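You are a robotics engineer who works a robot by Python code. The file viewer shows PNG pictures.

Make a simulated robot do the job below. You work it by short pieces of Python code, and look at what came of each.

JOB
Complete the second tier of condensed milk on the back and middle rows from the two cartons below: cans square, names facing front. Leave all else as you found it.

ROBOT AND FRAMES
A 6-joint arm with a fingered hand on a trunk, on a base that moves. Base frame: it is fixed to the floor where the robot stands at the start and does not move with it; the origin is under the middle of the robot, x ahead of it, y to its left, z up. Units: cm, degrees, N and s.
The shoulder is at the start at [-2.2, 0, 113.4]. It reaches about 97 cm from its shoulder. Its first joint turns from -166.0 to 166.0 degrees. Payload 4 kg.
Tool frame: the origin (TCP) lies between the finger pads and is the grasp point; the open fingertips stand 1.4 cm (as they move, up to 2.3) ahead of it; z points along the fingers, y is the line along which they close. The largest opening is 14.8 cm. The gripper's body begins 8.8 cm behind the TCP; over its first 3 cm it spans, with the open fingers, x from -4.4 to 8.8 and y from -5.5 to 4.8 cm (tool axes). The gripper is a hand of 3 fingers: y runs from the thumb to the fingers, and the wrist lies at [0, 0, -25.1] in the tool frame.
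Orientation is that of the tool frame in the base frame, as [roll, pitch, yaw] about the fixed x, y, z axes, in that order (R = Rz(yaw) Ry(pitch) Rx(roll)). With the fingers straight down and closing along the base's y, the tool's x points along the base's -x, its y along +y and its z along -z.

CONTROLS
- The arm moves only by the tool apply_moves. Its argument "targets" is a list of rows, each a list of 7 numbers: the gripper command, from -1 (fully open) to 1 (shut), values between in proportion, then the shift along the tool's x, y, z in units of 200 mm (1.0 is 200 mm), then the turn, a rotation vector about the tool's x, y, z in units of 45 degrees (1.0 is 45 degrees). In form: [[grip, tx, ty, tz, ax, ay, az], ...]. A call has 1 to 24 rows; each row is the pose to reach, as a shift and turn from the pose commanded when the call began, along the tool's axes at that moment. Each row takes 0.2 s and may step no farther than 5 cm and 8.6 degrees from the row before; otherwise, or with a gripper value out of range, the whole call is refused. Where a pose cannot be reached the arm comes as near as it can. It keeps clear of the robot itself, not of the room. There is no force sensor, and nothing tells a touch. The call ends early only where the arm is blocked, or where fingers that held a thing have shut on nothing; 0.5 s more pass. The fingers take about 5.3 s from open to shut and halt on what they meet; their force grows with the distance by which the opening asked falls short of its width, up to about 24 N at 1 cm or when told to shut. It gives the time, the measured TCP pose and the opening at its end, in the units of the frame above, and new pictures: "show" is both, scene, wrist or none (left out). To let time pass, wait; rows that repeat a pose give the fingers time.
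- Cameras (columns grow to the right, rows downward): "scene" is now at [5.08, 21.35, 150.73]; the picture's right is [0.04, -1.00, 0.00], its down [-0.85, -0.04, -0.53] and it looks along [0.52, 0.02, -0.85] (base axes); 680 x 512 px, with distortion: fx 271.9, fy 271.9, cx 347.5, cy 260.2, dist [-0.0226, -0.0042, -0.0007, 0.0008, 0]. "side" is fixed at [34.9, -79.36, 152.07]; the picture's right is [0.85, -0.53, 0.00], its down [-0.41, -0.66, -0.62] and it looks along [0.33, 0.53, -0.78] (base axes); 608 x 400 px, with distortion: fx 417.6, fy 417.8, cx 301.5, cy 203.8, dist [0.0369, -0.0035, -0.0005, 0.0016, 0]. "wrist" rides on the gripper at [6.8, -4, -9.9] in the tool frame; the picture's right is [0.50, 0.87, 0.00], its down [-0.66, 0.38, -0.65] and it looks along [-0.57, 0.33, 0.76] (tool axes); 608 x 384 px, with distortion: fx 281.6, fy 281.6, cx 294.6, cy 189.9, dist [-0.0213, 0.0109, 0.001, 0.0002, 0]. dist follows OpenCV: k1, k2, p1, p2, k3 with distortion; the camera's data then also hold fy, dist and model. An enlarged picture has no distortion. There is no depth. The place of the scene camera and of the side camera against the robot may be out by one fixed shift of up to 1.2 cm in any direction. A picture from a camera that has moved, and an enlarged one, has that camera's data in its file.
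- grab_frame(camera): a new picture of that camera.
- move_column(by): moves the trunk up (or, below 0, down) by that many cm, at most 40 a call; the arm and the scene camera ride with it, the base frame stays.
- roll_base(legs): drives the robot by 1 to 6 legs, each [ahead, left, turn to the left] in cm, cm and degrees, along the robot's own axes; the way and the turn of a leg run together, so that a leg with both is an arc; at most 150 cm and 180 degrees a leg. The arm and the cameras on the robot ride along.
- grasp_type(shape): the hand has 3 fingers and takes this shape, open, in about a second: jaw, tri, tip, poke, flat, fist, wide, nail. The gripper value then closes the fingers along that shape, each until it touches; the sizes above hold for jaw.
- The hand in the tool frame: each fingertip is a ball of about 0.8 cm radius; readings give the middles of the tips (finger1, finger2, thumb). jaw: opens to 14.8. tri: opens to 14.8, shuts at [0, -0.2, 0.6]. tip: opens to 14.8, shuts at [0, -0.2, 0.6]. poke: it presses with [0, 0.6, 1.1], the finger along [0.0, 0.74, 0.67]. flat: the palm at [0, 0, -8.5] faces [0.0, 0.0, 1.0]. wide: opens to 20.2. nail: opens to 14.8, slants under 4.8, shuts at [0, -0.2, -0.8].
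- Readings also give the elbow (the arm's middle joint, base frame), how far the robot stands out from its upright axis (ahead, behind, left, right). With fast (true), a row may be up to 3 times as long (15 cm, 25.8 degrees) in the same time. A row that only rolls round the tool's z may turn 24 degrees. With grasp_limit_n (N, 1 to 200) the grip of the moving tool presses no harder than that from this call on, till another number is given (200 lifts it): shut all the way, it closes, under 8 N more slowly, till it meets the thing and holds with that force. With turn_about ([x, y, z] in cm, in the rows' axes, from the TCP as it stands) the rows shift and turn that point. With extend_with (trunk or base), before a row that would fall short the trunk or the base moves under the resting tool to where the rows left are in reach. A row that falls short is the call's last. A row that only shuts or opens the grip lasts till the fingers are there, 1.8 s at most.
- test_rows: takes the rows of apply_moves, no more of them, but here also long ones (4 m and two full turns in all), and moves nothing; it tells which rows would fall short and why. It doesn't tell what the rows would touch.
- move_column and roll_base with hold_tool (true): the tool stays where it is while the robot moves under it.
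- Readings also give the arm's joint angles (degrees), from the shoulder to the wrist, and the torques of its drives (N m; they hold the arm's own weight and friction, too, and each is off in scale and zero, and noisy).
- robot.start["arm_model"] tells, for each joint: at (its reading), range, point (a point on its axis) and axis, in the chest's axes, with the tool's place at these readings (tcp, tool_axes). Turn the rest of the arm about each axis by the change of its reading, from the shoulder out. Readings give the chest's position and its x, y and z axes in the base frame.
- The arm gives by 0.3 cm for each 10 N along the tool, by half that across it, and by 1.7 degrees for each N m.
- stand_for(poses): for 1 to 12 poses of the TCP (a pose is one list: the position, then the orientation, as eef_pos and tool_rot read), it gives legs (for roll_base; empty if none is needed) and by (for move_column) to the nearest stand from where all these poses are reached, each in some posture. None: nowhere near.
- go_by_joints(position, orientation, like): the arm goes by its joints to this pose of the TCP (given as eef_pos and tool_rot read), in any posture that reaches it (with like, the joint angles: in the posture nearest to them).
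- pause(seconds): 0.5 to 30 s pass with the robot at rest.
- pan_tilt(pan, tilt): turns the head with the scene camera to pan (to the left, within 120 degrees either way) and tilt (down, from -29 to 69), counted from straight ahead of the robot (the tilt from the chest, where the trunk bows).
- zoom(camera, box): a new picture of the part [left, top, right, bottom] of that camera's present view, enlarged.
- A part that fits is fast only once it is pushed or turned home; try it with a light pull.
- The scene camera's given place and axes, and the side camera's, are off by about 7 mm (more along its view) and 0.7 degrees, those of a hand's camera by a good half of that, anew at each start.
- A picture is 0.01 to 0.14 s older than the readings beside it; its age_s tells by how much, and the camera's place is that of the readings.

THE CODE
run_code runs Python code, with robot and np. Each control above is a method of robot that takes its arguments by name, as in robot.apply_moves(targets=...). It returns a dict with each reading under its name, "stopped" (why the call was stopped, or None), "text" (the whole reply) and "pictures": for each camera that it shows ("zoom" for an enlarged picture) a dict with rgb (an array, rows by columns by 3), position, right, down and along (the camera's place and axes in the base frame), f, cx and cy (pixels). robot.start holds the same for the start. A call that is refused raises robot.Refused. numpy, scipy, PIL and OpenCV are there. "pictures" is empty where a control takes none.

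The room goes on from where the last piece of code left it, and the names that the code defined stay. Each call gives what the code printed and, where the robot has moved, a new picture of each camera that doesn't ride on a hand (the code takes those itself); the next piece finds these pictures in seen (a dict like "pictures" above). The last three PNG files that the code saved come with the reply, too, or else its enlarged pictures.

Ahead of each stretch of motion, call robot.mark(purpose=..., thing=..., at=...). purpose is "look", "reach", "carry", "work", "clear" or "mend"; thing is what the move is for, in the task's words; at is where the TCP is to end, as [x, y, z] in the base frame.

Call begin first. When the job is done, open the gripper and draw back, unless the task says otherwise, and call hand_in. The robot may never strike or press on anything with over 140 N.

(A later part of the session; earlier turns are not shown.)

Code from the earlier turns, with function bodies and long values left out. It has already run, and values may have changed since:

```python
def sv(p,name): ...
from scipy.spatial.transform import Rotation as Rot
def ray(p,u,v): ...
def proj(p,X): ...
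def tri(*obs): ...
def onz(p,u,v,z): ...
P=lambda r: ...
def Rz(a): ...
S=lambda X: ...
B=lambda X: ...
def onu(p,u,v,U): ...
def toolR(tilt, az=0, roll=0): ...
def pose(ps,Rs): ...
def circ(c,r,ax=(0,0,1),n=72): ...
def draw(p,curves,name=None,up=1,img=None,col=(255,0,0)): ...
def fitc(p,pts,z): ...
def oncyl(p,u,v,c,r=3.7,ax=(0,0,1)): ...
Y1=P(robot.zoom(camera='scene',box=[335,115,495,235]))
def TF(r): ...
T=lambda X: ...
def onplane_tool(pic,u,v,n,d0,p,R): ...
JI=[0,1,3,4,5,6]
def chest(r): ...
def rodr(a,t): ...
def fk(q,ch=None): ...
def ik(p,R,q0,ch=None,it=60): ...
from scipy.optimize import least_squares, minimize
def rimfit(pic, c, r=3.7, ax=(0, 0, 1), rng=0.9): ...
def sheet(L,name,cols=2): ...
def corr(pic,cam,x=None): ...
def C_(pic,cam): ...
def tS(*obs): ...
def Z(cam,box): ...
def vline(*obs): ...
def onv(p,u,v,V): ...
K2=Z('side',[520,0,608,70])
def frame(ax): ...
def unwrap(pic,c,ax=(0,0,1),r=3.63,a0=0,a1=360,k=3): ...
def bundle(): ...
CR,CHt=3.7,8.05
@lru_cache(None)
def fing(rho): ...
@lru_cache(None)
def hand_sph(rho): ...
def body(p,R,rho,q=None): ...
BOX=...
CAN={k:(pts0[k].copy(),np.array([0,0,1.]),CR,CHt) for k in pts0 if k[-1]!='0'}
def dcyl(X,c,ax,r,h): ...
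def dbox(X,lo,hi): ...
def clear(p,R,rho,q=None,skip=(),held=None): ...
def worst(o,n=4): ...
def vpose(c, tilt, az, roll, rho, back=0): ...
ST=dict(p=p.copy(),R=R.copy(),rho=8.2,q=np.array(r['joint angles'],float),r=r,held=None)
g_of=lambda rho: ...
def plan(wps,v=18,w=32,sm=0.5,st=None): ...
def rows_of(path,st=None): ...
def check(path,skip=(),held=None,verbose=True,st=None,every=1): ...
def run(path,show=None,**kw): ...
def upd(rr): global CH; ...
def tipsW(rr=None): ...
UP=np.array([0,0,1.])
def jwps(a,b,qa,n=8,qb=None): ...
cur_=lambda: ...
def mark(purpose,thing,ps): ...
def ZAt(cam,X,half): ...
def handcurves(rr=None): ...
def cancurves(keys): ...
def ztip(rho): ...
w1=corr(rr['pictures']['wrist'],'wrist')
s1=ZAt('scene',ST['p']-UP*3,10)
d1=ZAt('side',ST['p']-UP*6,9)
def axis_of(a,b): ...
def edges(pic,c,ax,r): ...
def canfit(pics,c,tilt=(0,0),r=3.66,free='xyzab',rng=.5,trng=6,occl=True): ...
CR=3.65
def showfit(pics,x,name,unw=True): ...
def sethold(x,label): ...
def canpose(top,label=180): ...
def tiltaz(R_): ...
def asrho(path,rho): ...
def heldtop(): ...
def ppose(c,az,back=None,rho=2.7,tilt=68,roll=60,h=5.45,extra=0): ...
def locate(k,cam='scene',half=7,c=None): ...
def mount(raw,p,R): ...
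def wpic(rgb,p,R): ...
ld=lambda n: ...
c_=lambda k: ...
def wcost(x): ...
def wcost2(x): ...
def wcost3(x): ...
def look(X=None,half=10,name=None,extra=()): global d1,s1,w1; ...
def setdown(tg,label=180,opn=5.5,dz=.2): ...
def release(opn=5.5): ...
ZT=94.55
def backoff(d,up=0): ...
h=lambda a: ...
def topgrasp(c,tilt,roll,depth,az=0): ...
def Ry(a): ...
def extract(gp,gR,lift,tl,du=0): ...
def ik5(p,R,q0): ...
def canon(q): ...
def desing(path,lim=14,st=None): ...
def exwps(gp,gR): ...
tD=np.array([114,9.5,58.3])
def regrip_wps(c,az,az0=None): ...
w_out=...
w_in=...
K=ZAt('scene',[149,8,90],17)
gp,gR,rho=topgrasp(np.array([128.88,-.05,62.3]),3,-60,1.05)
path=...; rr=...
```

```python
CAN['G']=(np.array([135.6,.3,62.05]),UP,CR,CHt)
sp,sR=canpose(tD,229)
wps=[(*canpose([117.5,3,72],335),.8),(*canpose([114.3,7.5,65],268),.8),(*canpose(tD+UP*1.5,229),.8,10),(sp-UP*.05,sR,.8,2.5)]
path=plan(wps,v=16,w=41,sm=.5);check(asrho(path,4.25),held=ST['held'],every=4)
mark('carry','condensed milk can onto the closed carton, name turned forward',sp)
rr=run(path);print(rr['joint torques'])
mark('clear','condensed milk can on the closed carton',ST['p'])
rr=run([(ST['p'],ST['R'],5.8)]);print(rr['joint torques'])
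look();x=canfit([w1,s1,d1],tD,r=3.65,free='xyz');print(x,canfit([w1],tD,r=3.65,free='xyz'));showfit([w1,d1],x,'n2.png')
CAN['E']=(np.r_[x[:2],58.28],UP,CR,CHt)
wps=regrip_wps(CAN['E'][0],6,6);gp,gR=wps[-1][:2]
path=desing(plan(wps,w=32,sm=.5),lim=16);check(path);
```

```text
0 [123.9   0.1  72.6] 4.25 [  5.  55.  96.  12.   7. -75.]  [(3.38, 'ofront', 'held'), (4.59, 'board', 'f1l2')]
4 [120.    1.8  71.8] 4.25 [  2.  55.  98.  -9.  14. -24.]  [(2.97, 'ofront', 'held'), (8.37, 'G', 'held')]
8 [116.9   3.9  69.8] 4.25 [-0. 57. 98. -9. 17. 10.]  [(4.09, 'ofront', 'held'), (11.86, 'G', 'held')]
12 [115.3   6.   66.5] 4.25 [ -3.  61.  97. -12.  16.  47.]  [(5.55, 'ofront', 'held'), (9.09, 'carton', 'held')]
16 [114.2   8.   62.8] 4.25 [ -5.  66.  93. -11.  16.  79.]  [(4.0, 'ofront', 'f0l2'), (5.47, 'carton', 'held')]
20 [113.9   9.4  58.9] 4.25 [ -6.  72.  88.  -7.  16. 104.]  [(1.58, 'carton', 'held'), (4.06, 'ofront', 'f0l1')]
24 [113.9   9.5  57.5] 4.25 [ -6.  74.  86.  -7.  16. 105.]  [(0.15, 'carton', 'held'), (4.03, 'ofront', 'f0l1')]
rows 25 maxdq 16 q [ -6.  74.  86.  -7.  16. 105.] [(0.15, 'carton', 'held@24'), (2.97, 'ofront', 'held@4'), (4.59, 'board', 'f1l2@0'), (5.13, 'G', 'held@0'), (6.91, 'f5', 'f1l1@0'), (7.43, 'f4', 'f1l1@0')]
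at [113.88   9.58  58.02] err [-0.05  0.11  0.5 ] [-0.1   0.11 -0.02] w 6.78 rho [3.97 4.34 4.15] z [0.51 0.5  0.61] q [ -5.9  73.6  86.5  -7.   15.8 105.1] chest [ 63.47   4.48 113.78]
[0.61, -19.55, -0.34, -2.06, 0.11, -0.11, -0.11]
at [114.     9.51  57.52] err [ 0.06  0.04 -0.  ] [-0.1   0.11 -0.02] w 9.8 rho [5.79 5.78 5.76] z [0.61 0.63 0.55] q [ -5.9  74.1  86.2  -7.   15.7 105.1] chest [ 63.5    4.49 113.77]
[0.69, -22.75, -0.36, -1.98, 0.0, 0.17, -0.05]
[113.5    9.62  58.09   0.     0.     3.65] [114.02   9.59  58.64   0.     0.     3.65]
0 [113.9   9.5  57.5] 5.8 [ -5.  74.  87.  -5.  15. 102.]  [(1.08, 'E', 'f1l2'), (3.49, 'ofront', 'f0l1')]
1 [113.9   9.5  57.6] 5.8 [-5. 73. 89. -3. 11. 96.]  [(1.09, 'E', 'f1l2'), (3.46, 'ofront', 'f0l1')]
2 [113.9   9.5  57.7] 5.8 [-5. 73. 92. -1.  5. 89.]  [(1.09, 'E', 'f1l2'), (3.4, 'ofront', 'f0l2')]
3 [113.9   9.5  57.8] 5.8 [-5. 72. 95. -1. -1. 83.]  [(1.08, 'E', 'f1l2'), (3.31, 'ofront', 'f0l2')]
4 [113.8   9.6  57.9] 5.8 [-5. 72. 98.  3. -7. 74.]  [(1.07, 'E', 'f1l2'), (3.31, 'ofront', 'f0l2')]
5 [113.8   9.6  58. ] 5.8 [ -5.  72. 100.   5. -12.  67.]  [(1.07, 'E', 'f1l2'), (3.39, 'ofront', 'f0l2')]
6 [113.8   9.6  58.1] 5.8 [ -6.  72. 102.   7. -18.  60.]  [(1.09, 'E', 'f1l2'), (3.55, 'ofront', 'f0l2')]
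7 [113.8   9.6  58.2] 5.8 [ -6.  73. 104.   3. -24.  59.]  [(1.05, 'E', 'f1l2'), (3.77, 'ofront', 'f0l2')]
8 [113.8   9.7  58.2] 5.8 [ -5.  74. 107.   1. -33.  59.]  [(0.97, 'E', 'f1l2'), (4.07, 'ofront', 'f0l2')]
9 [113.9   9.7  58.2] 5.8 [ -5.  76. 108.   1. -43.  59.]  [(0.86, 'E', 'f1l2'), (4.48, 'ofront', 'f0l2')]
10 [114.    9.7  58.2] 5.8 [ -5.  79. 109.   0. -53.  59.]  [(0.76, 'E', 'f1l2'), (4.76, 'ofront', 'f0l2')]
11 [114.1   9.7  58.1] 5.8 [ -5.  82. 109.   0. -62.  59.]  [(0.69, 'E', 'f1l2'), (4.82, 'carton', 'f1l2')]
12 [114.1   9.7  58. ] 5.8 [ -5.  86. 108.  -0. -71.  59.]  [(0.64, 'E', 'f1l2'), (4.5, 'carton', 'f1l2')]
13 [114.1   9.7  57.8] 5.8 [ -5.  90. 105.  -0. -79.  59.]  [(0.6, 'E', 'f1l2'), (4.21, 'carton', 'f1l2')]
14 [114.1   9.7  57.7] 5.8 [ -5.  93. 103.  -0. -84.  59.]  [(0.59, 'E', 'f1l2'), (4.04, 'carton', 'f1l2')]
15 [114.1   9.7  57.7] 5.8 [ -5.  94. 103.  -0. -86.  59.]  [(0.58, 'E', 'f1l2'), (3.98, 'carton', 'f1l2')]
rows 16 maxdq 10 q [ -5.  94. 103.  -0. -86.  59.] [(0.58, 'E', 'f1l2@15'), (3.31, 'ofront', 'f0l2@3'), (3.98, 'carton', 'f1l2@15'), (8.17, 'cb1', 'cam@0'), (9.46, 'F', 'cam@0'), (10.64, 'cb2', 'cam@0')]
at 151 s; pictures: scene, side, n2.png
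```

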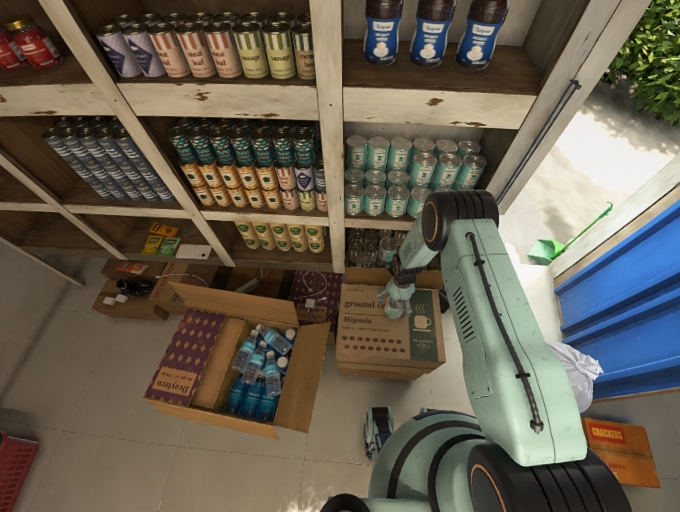

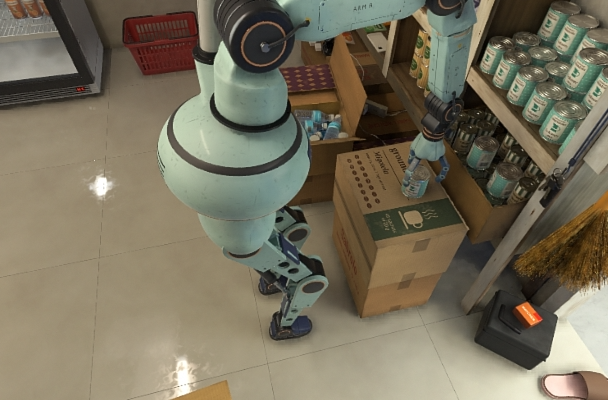

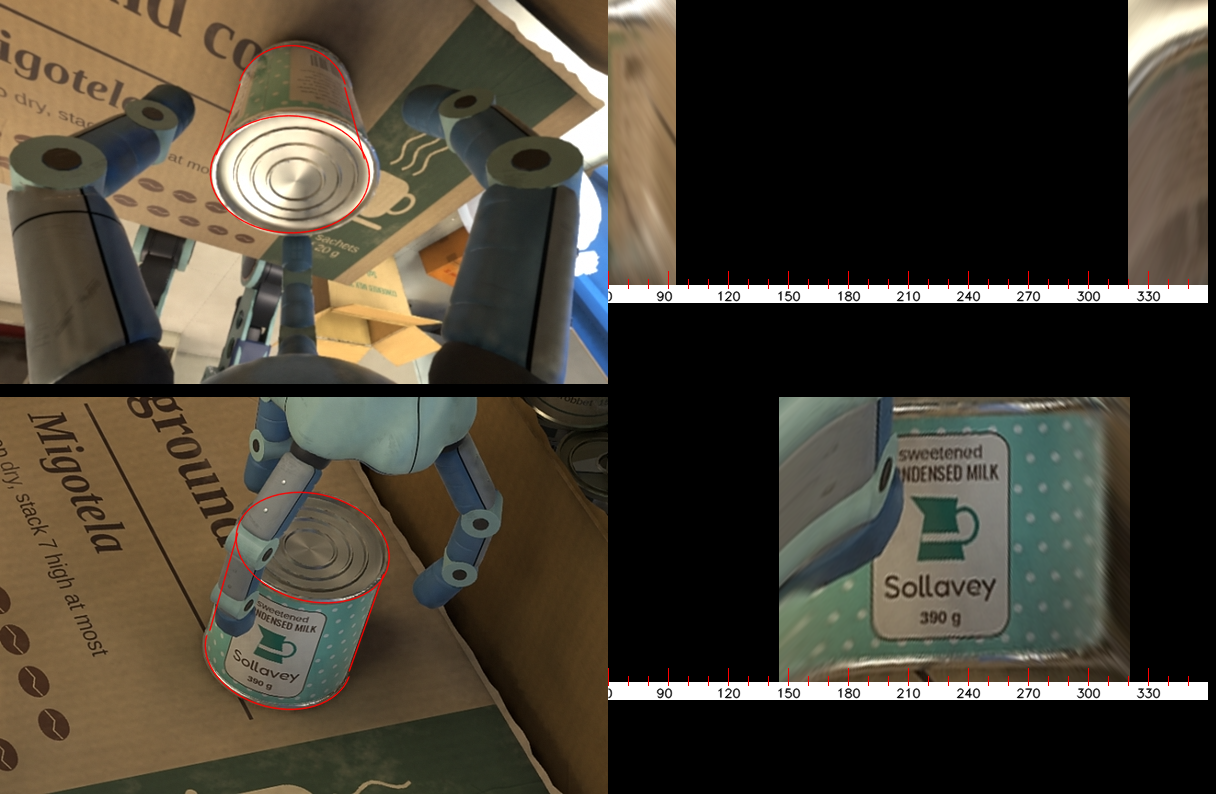

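```python
CAN['E']=(np.array([113.58,9.52,58.28]),UP,CR,CHt)
wps=regrip_wps(CAN['E'][0],5,6);gp,gR=wps[-1][:2]
path=desing(plan(wps,w=32,sm=.5),lim=16);check(path,verbose=False)
mark('reach','condensed milk can, side grip for the shelf',gp)
rr=run(path+[(gp,gR,.8)]*2);t=tipsW();dd=np.linalg.norm(t[1]-t[2]);print(dd,rr['joint torques'])
if 8.0<dd<8.7 and not rr['stopped']:
    mark('carry','condensed milk can to the middle row, third place',CAN['m3'][0]+UP*8)
    rr=run(plan([(gp+UP*3,gR,0.8)],v=4));print(rr['joint torques'],np.linalg.norm(tipsW()[1]-tipsW()[2]))
look()
for pics in ([w1],[w1,s1,d1]):
    x=canfit(pics,CAN['E'][0]+[.3,0,2.7],(6,.5),r=3.65,rng=.5,trng=5);print(x)
showfit([w1,s1,d1],x,'l3.png')
```

```text
rows 16 maxdq 10 q [ -5.  94. 103.   1. -85.  60.] [(0.58, 'E', 'f1l2@15'), (3.27, 'ofront', 'f0l2@4'), (3.98, 'carton', 'f1l2@15'), (8.18, 'cb1', 'cam@0'), (9.45, 'F', 'cam@0'), (10.64, 'cb2', 'cam@0')]
at [114.13   9.5   57.7 ] err [-0.01 -0.07  0.04] [ 0.26 -0.37  0.26] w 6.26 rho [1.31 4.84 4.66] z [0.51 0.52 0.54] q [ -5.4  94.  102.7   0.7 -86.   59.9] chest [ 63.5    4.49 113.77]
8.277185511996214 [1.55, -15.98, -0.42, 2.21, 0.08, -0.23, -0.06]
at [114.15   9.72  60.73] err [0.01 0.15 0.07] [ 0.12 -0.05  0.09] w 6.2 rho [0.97 4.89 4.66] z [0.37 0.59 0.54] q [ -5.5  89.6 108.2   0.9 -86.9  59.8] chest [ 63.53   4.5  113.77]
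[0.61, -19.72, -0.51, 1.12, 0.06, -1.76, -0.04] 8.28010265636846
[113.58   9.68  61.2    5.59   1.88   3.65]
[113.65   9.59  60.93   6.55   0.91   3.65]
at 160 s; pictures: scene, side, l3.png
```

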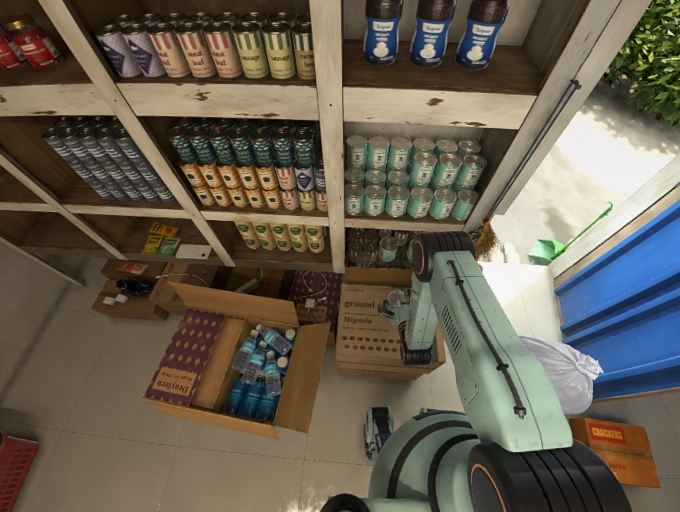

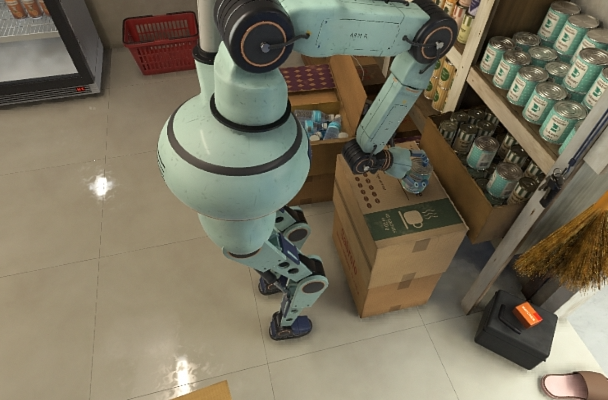

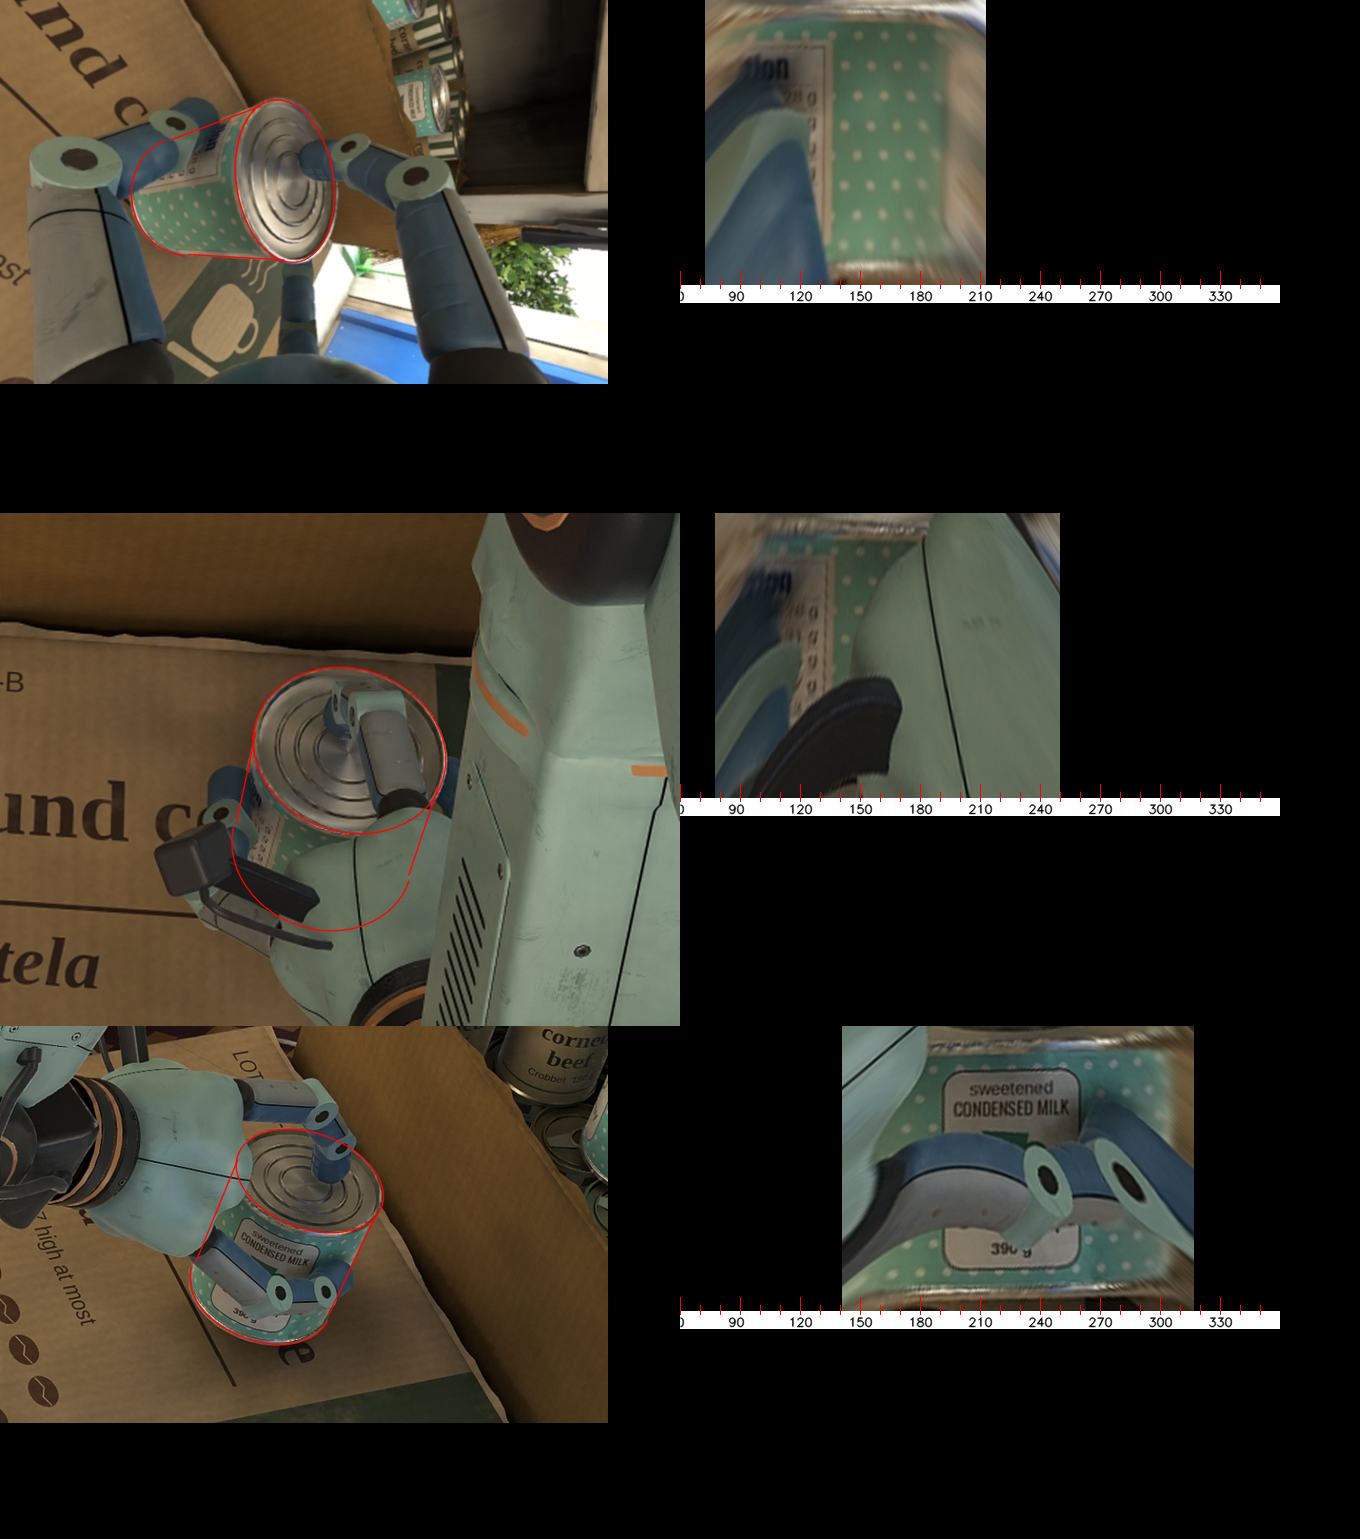

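```python
x=np.array([113.65,9.6,60.97,6.3,1.0,3.65]);sethold(x,225);del CAN['E']
CAN['u4']=(np.array([147.92,4.52,94.27]),UP,CR,CHt)
tg=np.r_[CAN['m3'][0][:2],ZT]+[.12,0,0]
sp,sR=canpose(tg);print(tiltaz(sR))
wps=[(ST['p']+UP*7,ST['R'],.8),(*canpose([120,13,86],198),.8),(*canpose([130,16,ZT+2.8]),.8),(*canpose([140.5,15,ZT+1.5]),.8,12),(*canpose(tg+[-1.3,.8,.9]),.8,8)]
path=plan(wps,v=18,w=34,sm=.6);check(asrho(path,5.0),held=ST['held'],verbose=False)
q,e=ik(sp,sR,[-20,68,0,48,95,-55,-5]);print(q,e,worst(clear(sp,sR,5.55,q),6))
print(robot.test_rows(targets=rows_of(path[1::2]+[(sp-UP*.3,sR,.8)]))['text'])
```

```text
held (array([ 0.08, -0.04, -0.57]), array([ 0.81,  0.46, -0.37]), array([-0.56,  0.42, -0.71]))
(np.float64(68.36300387964359), np.float64(-39.7449641868357))
rows 24 maxdq 8 q [-19.  64.  56.  89. -55.   1.] [(0.95, 'lpost', 'wrist@23'), (1.15, 'u4', 'held@23'), (1.2, 'f3', 'held@23'), (1.2, 'm3', 'held@23'), (1.21, 'm2', 'held@23'), (1.43, 't3', 'held@23')]
[-18.39  67.28   0.    50.67  90.07 -53.68  -1.67] 0.00043737763554850854 [(0.35, 'lpost', 'wrist'), (0.37, 'u4', 'f1l2'), (0.92, 't2', 'f2l2'), (1.26, 't3', 'f2l2'), (2.84, 'lwall', 'wrist'), (3.86, 'face', 'wrist')]
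every row is in reach
fingertips at the last pose, as now bent (base frame): [[145.6, -32.6, 94.8], [141.5, -34.0, 91.6], [148.5, -29.5, 91.7]]
at 160 s; pictures: scene, side
```

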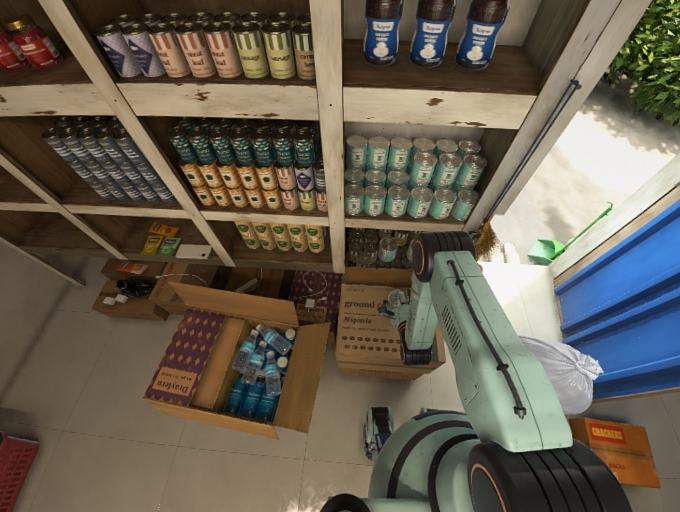

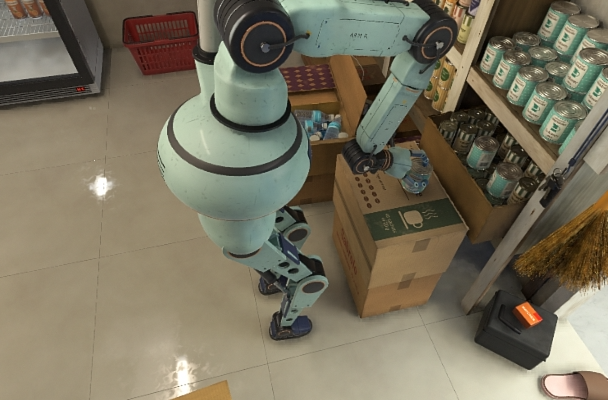

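```python
LB=182
sp,sR=canpose(tg,LB);q,e=ik(sp,sR,q);print(worst(clear(sp,sR,5.5,q),4))
wps=[(ST['p']+UP*7,ST['R'],.8),(*canpose([120,13,86],198),.8),(*canpose([130,15.5,ZT+2.8],LB),.8),(*canpose([140.5,14.5,ZT+1.5],LB),.8,12),(*canpose(tg+[-1.3,.6,.9],LB),.8,8)]
path=plan(wps,v=18,w=34,sm=.6);check(asrho(path,5.0),held=ST['held'],verbose=False)
mark('carry','condensed milk can to the middle row, third place',sp)
rr=run(path);print(rr['joint torques'])
look([138,22,99],half=13,name='k1.png',extra=cancurves(['t2','t3','u4','m2','f3'])+[circ(heldtop(),3.65)])
x=canfit([w1],heldtop(),r=3.65);print(x,heldtop())
```

```text
[(0.21, 'u4', 'f1l2'), (1.05, 'lpost', 'wrist'), (1.09, 't2', 'f2l2'), (1.41, 't3', 'f2l2')]
rows 24 maxdq 8 q [-19.  63.  59.  86. -53.   3.] [(0.95, 'u4', 'held@23'), (1.2, 'f3', 'held@23'), (1.2, 'm3', 'held@23'), (1.21, 'm2', 'held@23'), (1.4, 't3', 'held@23'), (1.49, 'f2', 'held@20')]
at [146.92  12.39  95.21] err [-0.16  0.12  0.02] [-0.01 -0.02 -0.07] w 6.19 rho [0.86 4.81 4.79] z [0.39 0.49 0.53] q [-19.   63.   58.7  86.5 -52.9   2.9] chest [ 63.54   4.49 113.77]
[0.21, -29.67, -0.6, -8.12, -1.37, -0.84, 0.0]
[146.82  12.87  95.67   1.47  -0.57   3.65] [146.71  12.64  95.45]
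at 166 s; pictures: scene, side, k1.png
```

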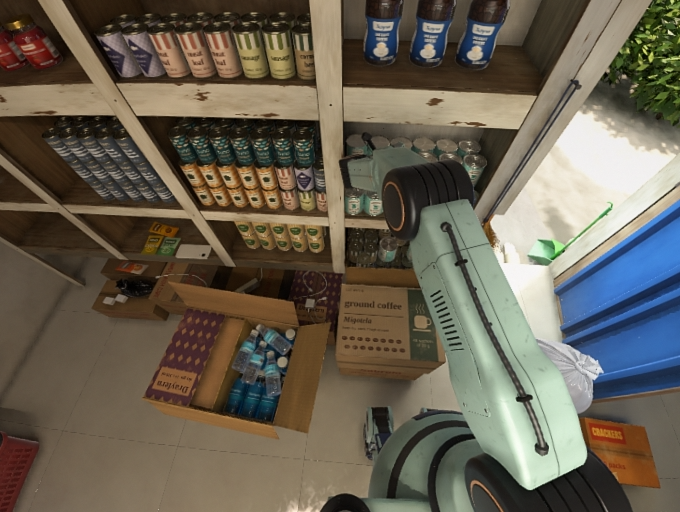

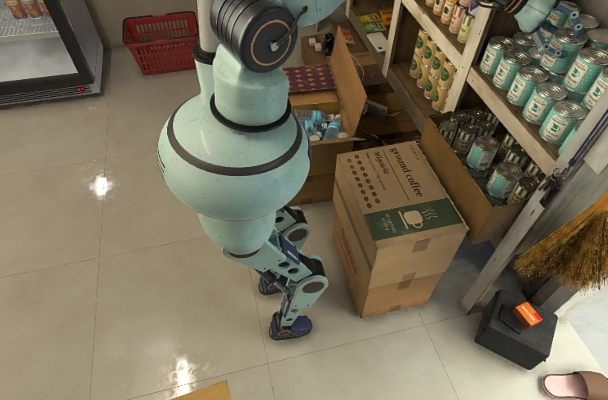

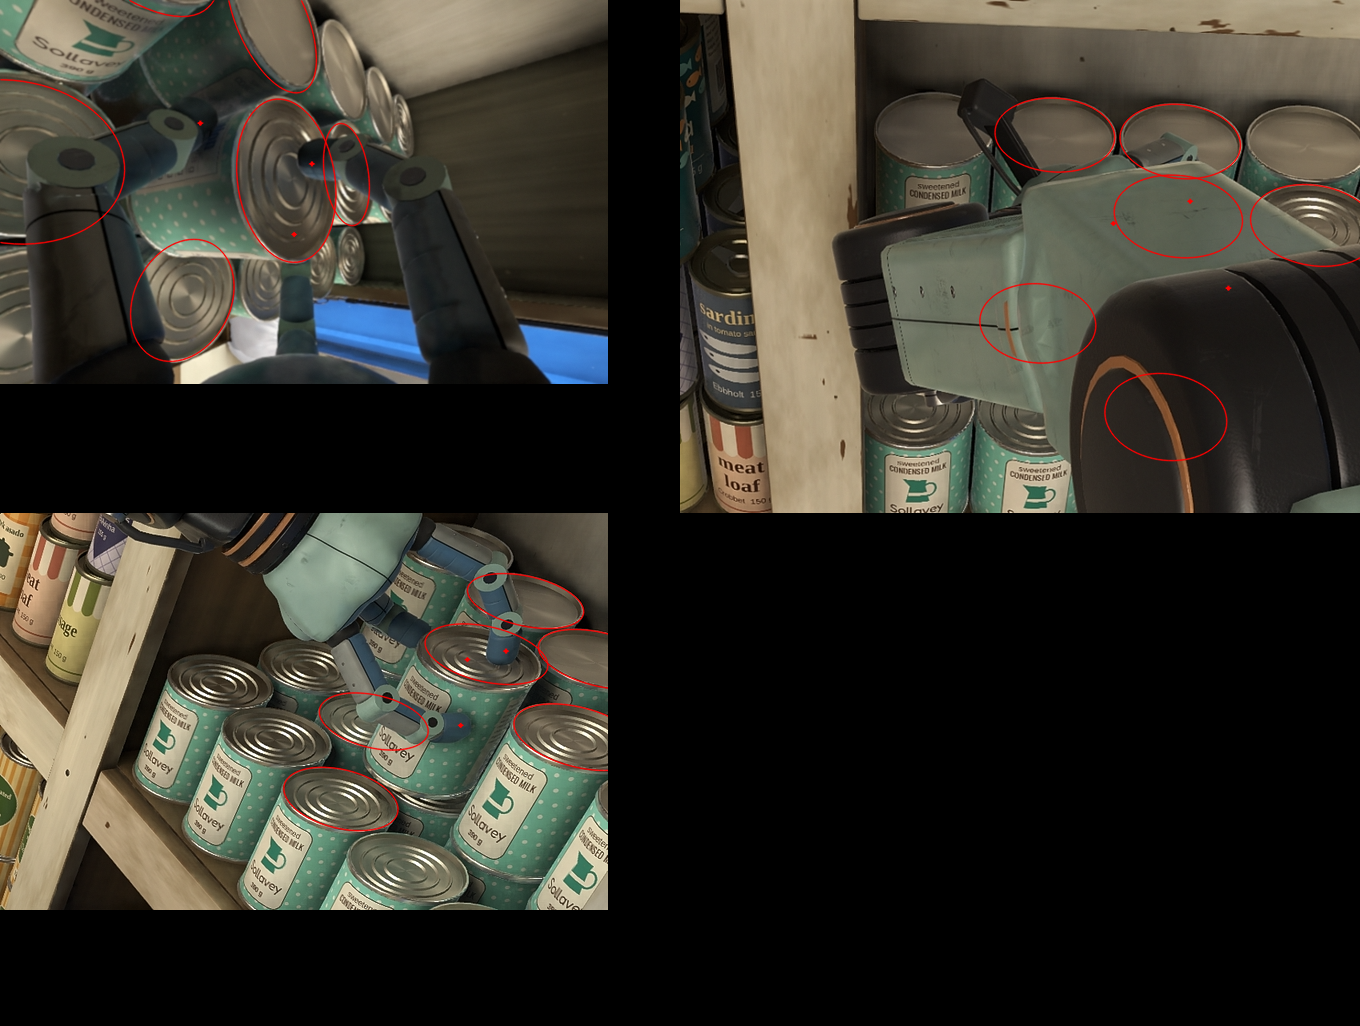

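```python
setdown(tg,LB,dz=.2)
mark('clear','condensed milk can on the middle row',ST['p']);release(5.45)
look(half=9);x=canfit([w1],tg,r=3.65,free='xyz');print(x,tg)
sheet([draw(w1,cancurves(['t3','t2','m2'])+edges(w1,x[:3],UP,3.65)),draw(d1,[circ(CAN['m3'][0]+UP*8.07,3.68)])],'k2.png')
CAN['u3']=(np.array([147.85,12.04,94.27]),UP,CR,CHt)
O1=ZAt('scene',[135,10,58],13);O2=ZAt('side',[136,7,58],12)
xF=canfit([O1,O2],[135.9,12.8,62.05],r=3.66,rng=.7);xG=canfit([O2],[135.7,.5,62.05],r=3.66,rng=.9,free='xyab');print(xF,xG)
cur=lambda pic:sum([edges(pic,x_[:3],axis_of(*x_[3:5]),3.66) for x_ in (xF,xG)],[])+cancurves(['cb%d'%i for i in range(1,6)])
sheet([draw(O1,cur(O1)),draw(O2,cur(O2)),unwrap(O1,xF[:3],a0=60,k=2),unwrap(O2,xF[:3],a0=60,k=2),unwrap(O2,xG[:3],a0=60,k=2)],'o3.png')
```

```text
at [148.26  11.71  94.38] err [-0.11  0.04  0.29] [-0.09 -0.16 -0.13] w 6.21 rho [0.86 4.76 4.79] z [0.39 0.52 0.53] q [-18.2  66.   53.8  87.4 -52.1   0.7] chest [ 63.53   4.5  113.77]
torques [-0.12, -27.75, -0.24, -7.35, -0.95, -0.71, 0.07]
at [148.22  11.7   94.11] err [-0.16  0.03  0.02] [ 0.02 -0.12 -0.17] w 9.54 rho [5.42 5.52 5.48] z [0.63 0.51 0.5 ] q [-18.2  66.1  53.7  87.4 -52.    0.7] chest [ 63.5    4.49 113.77]
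torques [0.1, -26.67, -0.4, -6.65, -0.63, -0.36, -0.02]
[148.05  12.45  94.74   0.     0.     3.65] [148.01  12.04  94.55]
[136.42  12.46  62.13   0.19   0.37   3.66] [136.52   0.32  62.05  -0.88   0.15   3.66]
at 168 s; pictures: scene, side, k2.png, o3.png
```

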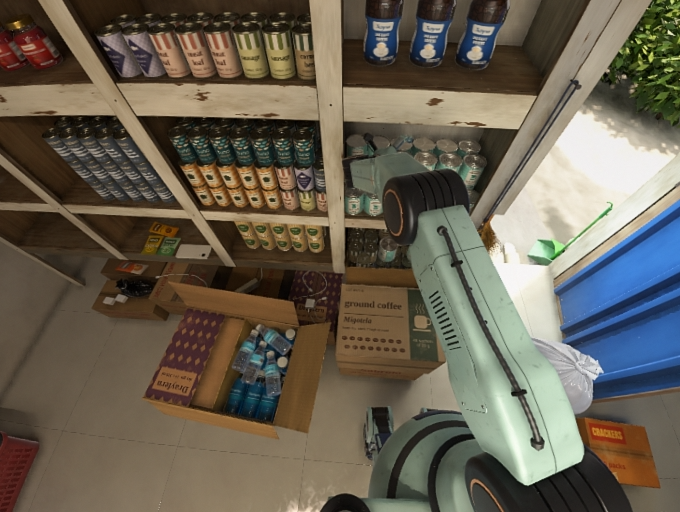

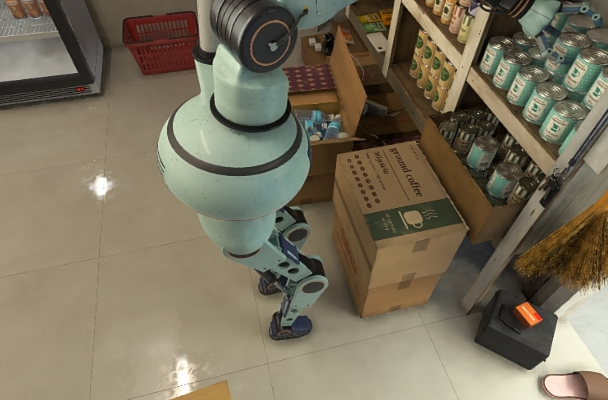

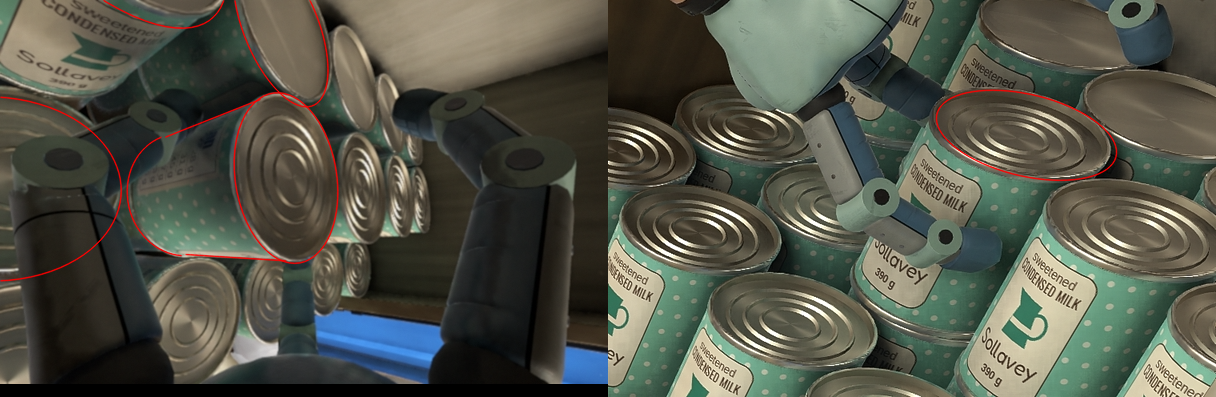

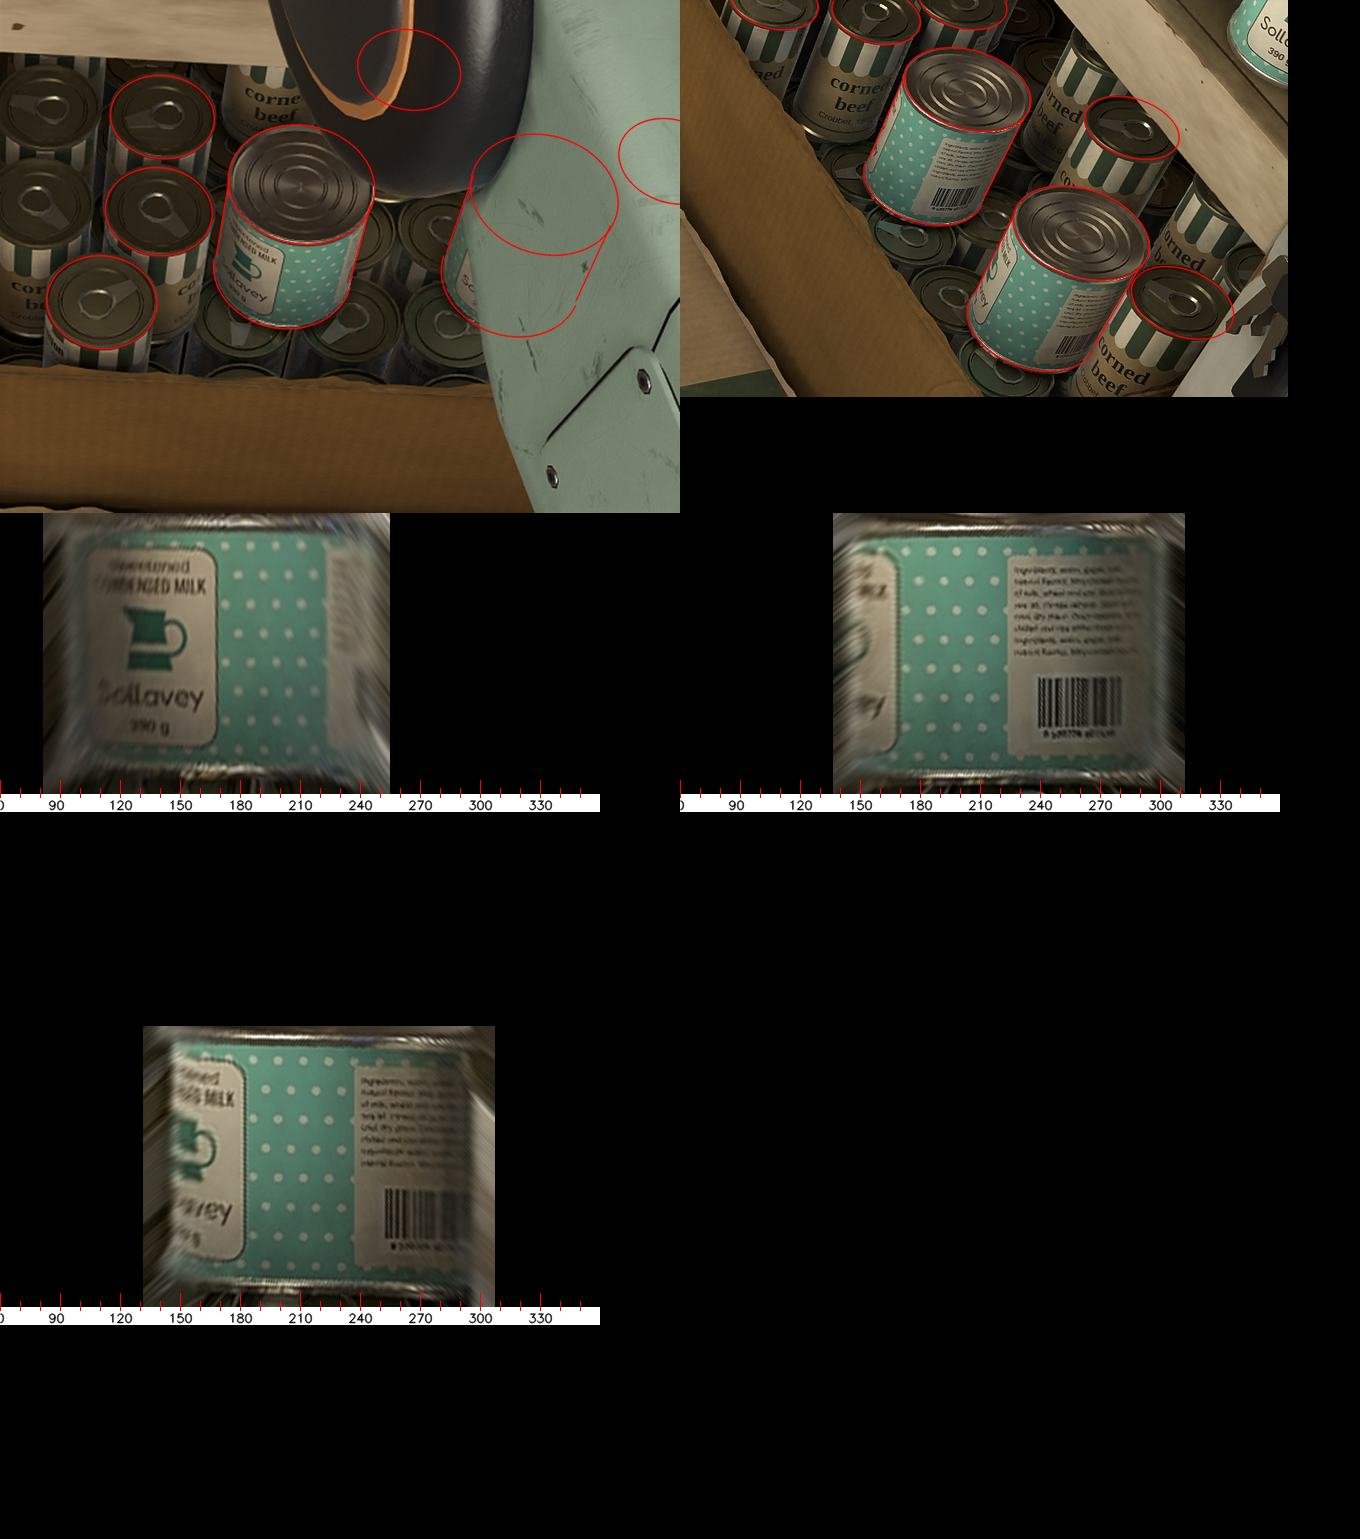

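```python
CAN['F']=(np.array([136.42,12.46,62.1]),UP,CR,CHt);CAN['G']=(np.array([136.55,.33,62.1]),UP,CR,CHt)
k2=corr(K2,'side');y1=corr(Y1,'scene')
Xw,e=tS((k2,546,89),(y1,205.5,62.5));print('back wall',Xw,e)
print('left corner',onu(k2,338,3,Xw[0]+.1),'right corner',onu(y1,637,58,Xw[0]-.4),onu(y1,574,197,Xw[0]-.4))
for k,azs in (('F',(10,15,20,25,30,35)),('G',(-5,-10,-15,-20,-25,-30))):
  for tl in (52,57,62):
    for a in azs:
        pp,RR=vpose(CAN[k][0]-UP*2.8,tl,a,60,5.0,.1);q,e=ik(pp,RR,[0,85,0,70,0,-30,60])
        print(k,tl,a,q[JI].round(),worst(clear(pp,RR,5.55,q,skip=[k]),4))
```

```text
back wall [160.76  17.92  95.85] 0.01
left corner [160.86  31.37  93.57] right corner [160.36 -15.95  97.7 ] [160.36 -16.09  84.61]
F 52 10 [ -4.  84.  71.  -7. -34.  62.] [(-1.71, 'cb2', 'f2l2'), (1.58, 'G', 'f1l2'), (1.7, 'cb1', 'f2l1'), (1.75, 'board', 'f0l0')]
F 52 15 [ -3.  84.  70. -16. -34.  66.] [(-1.29, 'cb2', 'f2l2'), (1.36, 'G', 'f1l1'), (1.74, 'board', 'f0l0'), (1.99, 'cb1', 'f2l1')]
F 52 20 [ -1.  85.  69. -26. -34.  71.] [(-0.81, 'cb2', 'f2l2'), (0.9, 'G', 'f1l1'), (1.72, 'board', 'f0l0'), (2.38, 'cb1', 'f2l1')]
F 52 25 [  0.  85.  67. -36. -34.  75.] [(-0.55, 'cb2', 'f2l2'), (0.53, 'G', 'f1l1'), (1.7, 'board', 'f0l0'), (2.21, 'cb4', 'f1l2')]
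F 52 30 [  2.  86.  65. -46. -35.  80.] [(-0.3, 'cb2', 'f2l2'), (0.25, 'G', 'f1l1'), (1.59, 'board', 'palm'), (1.88, 'cb4', 'f1l2')]
F 52 35 [  3.  87.  62. -57. -36.  86.] [(0.0, 'cb2', 'f2l2'), (0.09, 'G', 'f1l1'), (1.38, 'board', 'palm'), (1.59, 'cb4', 'f1l2')]
F 57 10 [ -4.  86.  71.  -6. -41.  61.] [(-1.7, 'cb2', 'f2l2'), (1.58, 'G', 'f1l2'), (1.65, 'cb1', 'f2l1'), (1.84, 'cb3', 'f2l2')]
F 57 15 [ -2.  86.  71. -15. -41.  65.] [(-1.27, 'cb2', 'f2l2'), (1.4, 'G', 'f1l1'), (1.96, 'board', 'f0l0'), (1.98, 'cb1', 'f2l1')]
F 57 20 [ -1.  86.  69. -24. -41.  68.] [(-0.8, 'cb2', 'f2l2'), (0.92, 'G', 'f1l1'), (1.96, 'board', 'f0l0'), (2.4, 'cb1', 'f2l1')]
F 57 25 [  1.  87.  67. -34. -41.  72.] [(-0.55, 'cb2', 'f2l2'), (0.51, 'G', 'f1l1'), (1.96, 'board', 'f0l0'), (2.2, 'cb4', 'f1l2')]
F 57 30 [  3.  88.  65. -43. -41.  77.] [(-0.31, 'cb2', 'f2l2'), (0.2, 'G', 'f1l1'), (1.87, 'cb4', 'f1l2'), (1.95, 'board', 'f0l0')]
F 57 35 [  4.  89.  62. -53. -42.  81.] [(-0.01, 'cb2', 'f2l2'), (0.0, 'G', 'f1l1'), (1.58, 'cb4', 'f1l2'), (1.95, 'board', 'f0l0')]
F 62 10 [ -4.  88.  71.  -6. -48.  61.] [(-1.69, 'cb2', 'f2l2'), (1.53, 'ofront', 'palm'), (1.58, 'G', 'f1l2'), (1.62, 'cb1', 'f2l1')]
F 62 15 [ -2.  88.  70. -15. -48.  64.] [(-1.26, 'cb2', 'f2l2'), (1.41, 'G', 'f1l1'), (1.57, 'ofront', 'palm'), (1.97, 'cb1', 'f2l1')]
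F 62 20 [ -0.  89.  69. -23. -48.  67.] [(-0.81, 'cb2', 'f2l2'), (0.94, 'G', 'f1l1'), (1.59, 'ofront', 'palm'), (1.99, 'board', 'f0l1')]
F 62 25 [  2.  89.  67. -32. -47.  70.] [(-0.56, 'cb2', 'f2l2'), (0.5, 'G', 'f1l1'), (1.64, 'ofront', 'palm'), (1.99, 'board', 'f0l1')]
F 62 30 [  3.  90.  64. -41. -47.  74.] [(-0.33, 'cb2', 'f2l2'), (0.16, 'G', 'f1l1'), (1.73, 'ofront', 'palm'), (1.86, 'cb4', 'f1l2')]
F 62 35 [  5.  91.  61. -50. -47.  79.] [(-0.07, 'G', 'f1l1'), (-0.03, 'cb2', 'f2l2'), (1.57, 'cb4', 'f1l2'), (1.86, 'ofront', 'palm')]
G 52 -5 [  3.  84.  71.   3. -34.  59.] [(-0.28, 'cb5', 'f1l2'), (0.81, 'board', 'cam'), (1.73, 'F', 'f2l2'), (3.51, 'ofront', 'palm')]
G 52 -10 [  1.  84.  71.  13. -34.  55.] [(0.11, 'cb5', 'f1l2'), (0.26, 'board', 'cam'), (1.55, 'F', 'f2l2'), (3.36, 'cb4', 'f2l2')]
G 52 -15 [ -0.  84.  70.  22. -34.  51.] [(-0.19, 'board', 'cam'), (0.52, 'cb5', 'f1l2'), (1.24, 'F', 'f2l1'), (2.98, 'cb4', 'f2l2')]
G 52 -20 [ -2.  85.  68.  32. -35.  47.] [(-0.4, 'board', 'cam'), (0.8, 'F', 'f2l1'), (0.94, 'cb5', 'f1l2'), (2.62, 'cb4', 'f2l2')]
G 52 -25 [ -3.  85.  66.  42. -35.  42.] [(-0.4, 'board', 'cam'), (0.45, 'F', 'f2l1'), (1.36, 'cb5', 'f1l2'), (2.29, 'cb4', 'f2l2')]
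G 52 -30 [ -5.  86.  64.  52. -36.  37.] [(-0.4, 'board', 'cam'), (0.2, 'F', 'f2l1'), (1.77, 'cb5', 'f1l2'), (1.99, 'cb4', 'f2l2')]
G 57 -5 [  3.  86.  72.   3. -42.  60.] [(-0.3, 'cb5', 'f1l2'), (1.73, 'F', 'f2l2'), (1.93, 'board', 'cam'), (2.53, 'ofront', 'palm')]
G 57 -10 [  1.  86.  71.  12. -42.  56.] [(0.09, 'cb5', 'f1l2'), (1.34, 'board', 'cam'), (1.55, 'F', 'f2l2'), (2.57, 'ofront', 'palm')]
G 57 -15 [ -1.  86.  70.  21. -42.  53.] [(0.5, 'cb5', 'f1l2'), (0.78, 'board', 'cam'), (1.28, 'F', 'f2l1'), (2.58, 'ofront', 'palm')]
G 57 -20 [ -2.  87.  69.  30. -41.  49.] [(0.32, 'board', 'cam'), (0.81, 'F', 'f2l1'), (0.92, 'cb5', 'f1l2'), (2.59, 'ofront', 'palm')]
G 57 -25 [ -4.  87.  67.  39. -41.  45.] [(0.07, 'board', 'cam'), (0.42, 'F', 'f2l1'), (1.34, 'cb5', 'f1l2'), (2.27, 'cb4', 'f2l2')]
G 57 -30 [ -6.  88.  64.  49. -42.  41.] [(0.05, 'board', 'cam'), (0.14, 'F', 'f2l1'), (1.75, 'cb5', 'f1l2'), (1.98, 'cb4', 'f2l2')]
G 62 -5 [  3.  88.  72.   3. -49.  60.] [(-0.32, 'cb5', 'f1l2'), (1.53, 'ofront', 'palm'), (1.73, 'F', 'f2l2'), (1.99, 'board', 'f0l1')]
G 62 -10 [  1.  88.  71.  11. -48.  57.] [(0.07, 'cb5', 'f1l2'), (1.55, 'F', 'f2l2'), (1.58, 'ofront', 'palm'), (1.99, 'board', 'f0l1')]
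G 62 -15 [ -1.  88.  70.  20. -48.  54.] [(0.48, 'cb5', 'f1l2'), (1.31, 'F', 'f2l1'), (1.62, 'ofront', 'palm'), (1.85, 'board', 'cam')]
G 62 -20 [ -3.  89.  68.  28. -48.  51.] [(0.82, 'F', 'f2l1'), (0.9, 'cb5', 'f1l2'), (1.3, 'board', 'cam'), (1.65, 'ofront', 'palm')]
G 62 -25 [ -5.  89.  66.  37. -48.  48.] [(0.4, 'F', 'f2l1'), (0.85, 'board', 'cam'), (1.31, 'cb5', 'f1l2'), (1.7, 'ofront', 'palm')]
G 62 -30 [ -6.  90.  63.  46. -48.  43.] [(0.09, 'F', 'f2l1'), (0.61, 'board', 'cam'), (1.73, 'cb5', 'f1l2'), (1.79, 'ofront', 'palm')]
at 168 s; pictures: none, as the robot has not moved
```

```python
BOX['lwall']=([137,31.4,0],[162,34,180]);BOX['rwall']=([136,-20,0],[162,-15.75,180])
CAN['cb6']=(np.array([146,13,62.3]),UP,2.65,8.5);CAN['cb7']=(np.array([146,.5,62.3]),UP,2.65,8.5)
def quick(p,R,rho,boxes,cans):
    X,rad,nm=body(p,R,rho);o={}
    for k in boxes:o[k]=(dbox(X,*BOX[k])-rad).min()
    for k in cans:o[k]=(dcyl(X,*CAN[k])-rad).min()
    return o
cF=CAN['F'][0]
def appr(x,a1,rho=5.5):
    g=(*vpose(cF-UP*2.7,60,a1,60,5.0,.1),rho)
    a=(*vpose(cF-UP*2.7+x[0:3],x[3],x[4],60,5.0,.1),rho);b=(*vpose(cF-UP*2.7+[-7,x[5],x[6]],x[7],x[8],60,5.0,.1),rho)
    return [b,a,g]
def cost(x,a1,pr=False):
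    W=appr(x,a1);m={}
    for (a,b) in zip(W,W[1:]):
        rv=Rot.from_matrix(b[1]@a[1].T).as_rotvec()
        for t in np.linspace(0,1,5):
            o=quick(a[0]+(b[0]-a[0])*t,Rot.from_rotvec(rv*t).as_matrix()@a[1],a[2],['board','ofront'],['F','G','cb1','cb2'])
            for k,v in o.items():m[k]=min(m.get(k,9),v)
    if pr:print({k:round(float(v),2) for k,v in m.items()})
    return sum(np.exp(-(v-(.6 if k in('board','ofront') else 0))/.15) for k,v in m.items())
for a1 in (36,39):
    s=minimize(cost,[-2.5,-1.3,1.5,60,30,-3,4.5,60,25],args=(a1,),method='Powell',options=dict(maxfev=900),bounds=[(-4,-1),(-3,1),(0,3),(52,66),(15,42),(-6,1),(2,7),(52,66),(5,42)]);print(a1,s.x);cost(s.x,a1,True)
    if a1==36:xa=s.x
    else:xb=s.x
for a in (46,48,50,52,54):
  for du in (0,-.25):
    pp,RR=vpose(CAN['m1'][0]+UP*5.6+[du,-.1,0],68,a,60,5.0);q,e=ik(pp,RR,[-3,60,0,60,-70,-40,120]);print(a,du,q[JI].round(),e<.05,worst(clear(pp,RR,5.4,q),5))
```

```text
36 [-3.3  -2.05  1.63 59.47 15.   -3.33  4.44 59.06 23.  ]
{'board': 0.75, 'ofront': 0.76, 'F': 0.32, 'G': -0.05, 'cb1': 3.18, 'cb2': 0.06}
39 [-3.49 -0.71  1.68 58.54 15.55  0.62  4.73 55.11 41.55]
{'board': 0.73, 'ofront': 0.81, 'F': 0.11, 'G': -0.1, 'cb1': 2.01, 'cb2': 0.27}
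46 0 [ -5.  64.  57. -77. -38. 115.] True [(0.08, 'lwall', 'f2l2'), (0.61, 't1', 'f1l2'), (0.64, 't2', 'f1l2'), (1.18, 'lpost', 'cam'), (2.62, 'u3', 'f1l0')]
46 -0.25 [ -5.  63.  58. -76. -38. 115.] True [(0.08, 'lwall', 'f2l2'), (0.82, 't1', 'f1l2'), (0.86, 't2', 'f1l2'), (1.17, 'lpost', 'cam'), (2.67, 'u3', 'f1l0')]
48 0 [ -5.  65.  55. -81. -40. 118.] True [(0.21, 'lwall', 'f2l2'), (0.45, 't1', 'f1l2'), (0.54, 't2', 'f1l2'), (1.55, 'lpost', 'cam'), (2.52, 'u3', 'palm')]
48 -0.25 [ -5.  64.  56. -80. -40. 117.] True [(0.21, 'lwall', 'f2l2'), (0.66, 't1', 'f1l2'), (0.75, 't2', 'f1l2'), (1.54, 'lpost', 'cam'), (2.57, 'u3', 'f1l0')]
50 0 [ -4.  66.  53. -84. -41. 120.] True [(0.29, 't1', 'f1l2'), (0.33, 'lwall', 'f2l2'), (0.45, 't2', 'f1l2'), (1.92, 'lpost', 'cam'), (2.26, 'u3', 'palm')]
50 -0.25 [ -4.  65.  54. -83. -42. 120.] True [(0.33, 'lwall', 'f2l2'), (0.5, 't1', 'f1l2'), (0.66, 't2', 'f1l2'), (1.91, 'lpost', 'cam'), (2.38, 'u3', 'palm')]
52 0 [ -4.  67.  50. -87. -43. 123.] True [(0.13, 't1', 'f1l2'), (0.37, 't2', 'f1l2'), (0.46, 'lwall', 'f2l2'), (2.01, 'u3', 'palm'), (2.29, 'lpost', 'cam')]
52 -0.25 [ -4.  67.  51. -86. -43. 122.] True [(0.35, 't1', 'f1l2'), (0.46, 'lwall', 'f2l2'), (0.58, 't2', 'f1l2'), (2.13, 'u3', 'palm'), (2.28, 'lpost', 'cam')]
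54 0 [ -3.  68.  47. -90. -45. 125.] True [(-0.02, 't1', 'f1l2'), (0.31, 't2', 'f1l2'), (0.59, 'lwall', 'f2l2'), (1.78, 'u3', 'palm'), (2.28, 'face', 'fore')]
54 -0.25 [ -3.  68.  48. -90. -45. 124.] True [(0.19, 't1', 'f1l2'), (0.51, 't2', 'f1l2'), (0.59, 'lwall', 'f2l2'), (1.89, 'u3', 'palm'), (2.36, 'face', 'fore')]
at 168 s; pictures: none, as the robot has not moved
```

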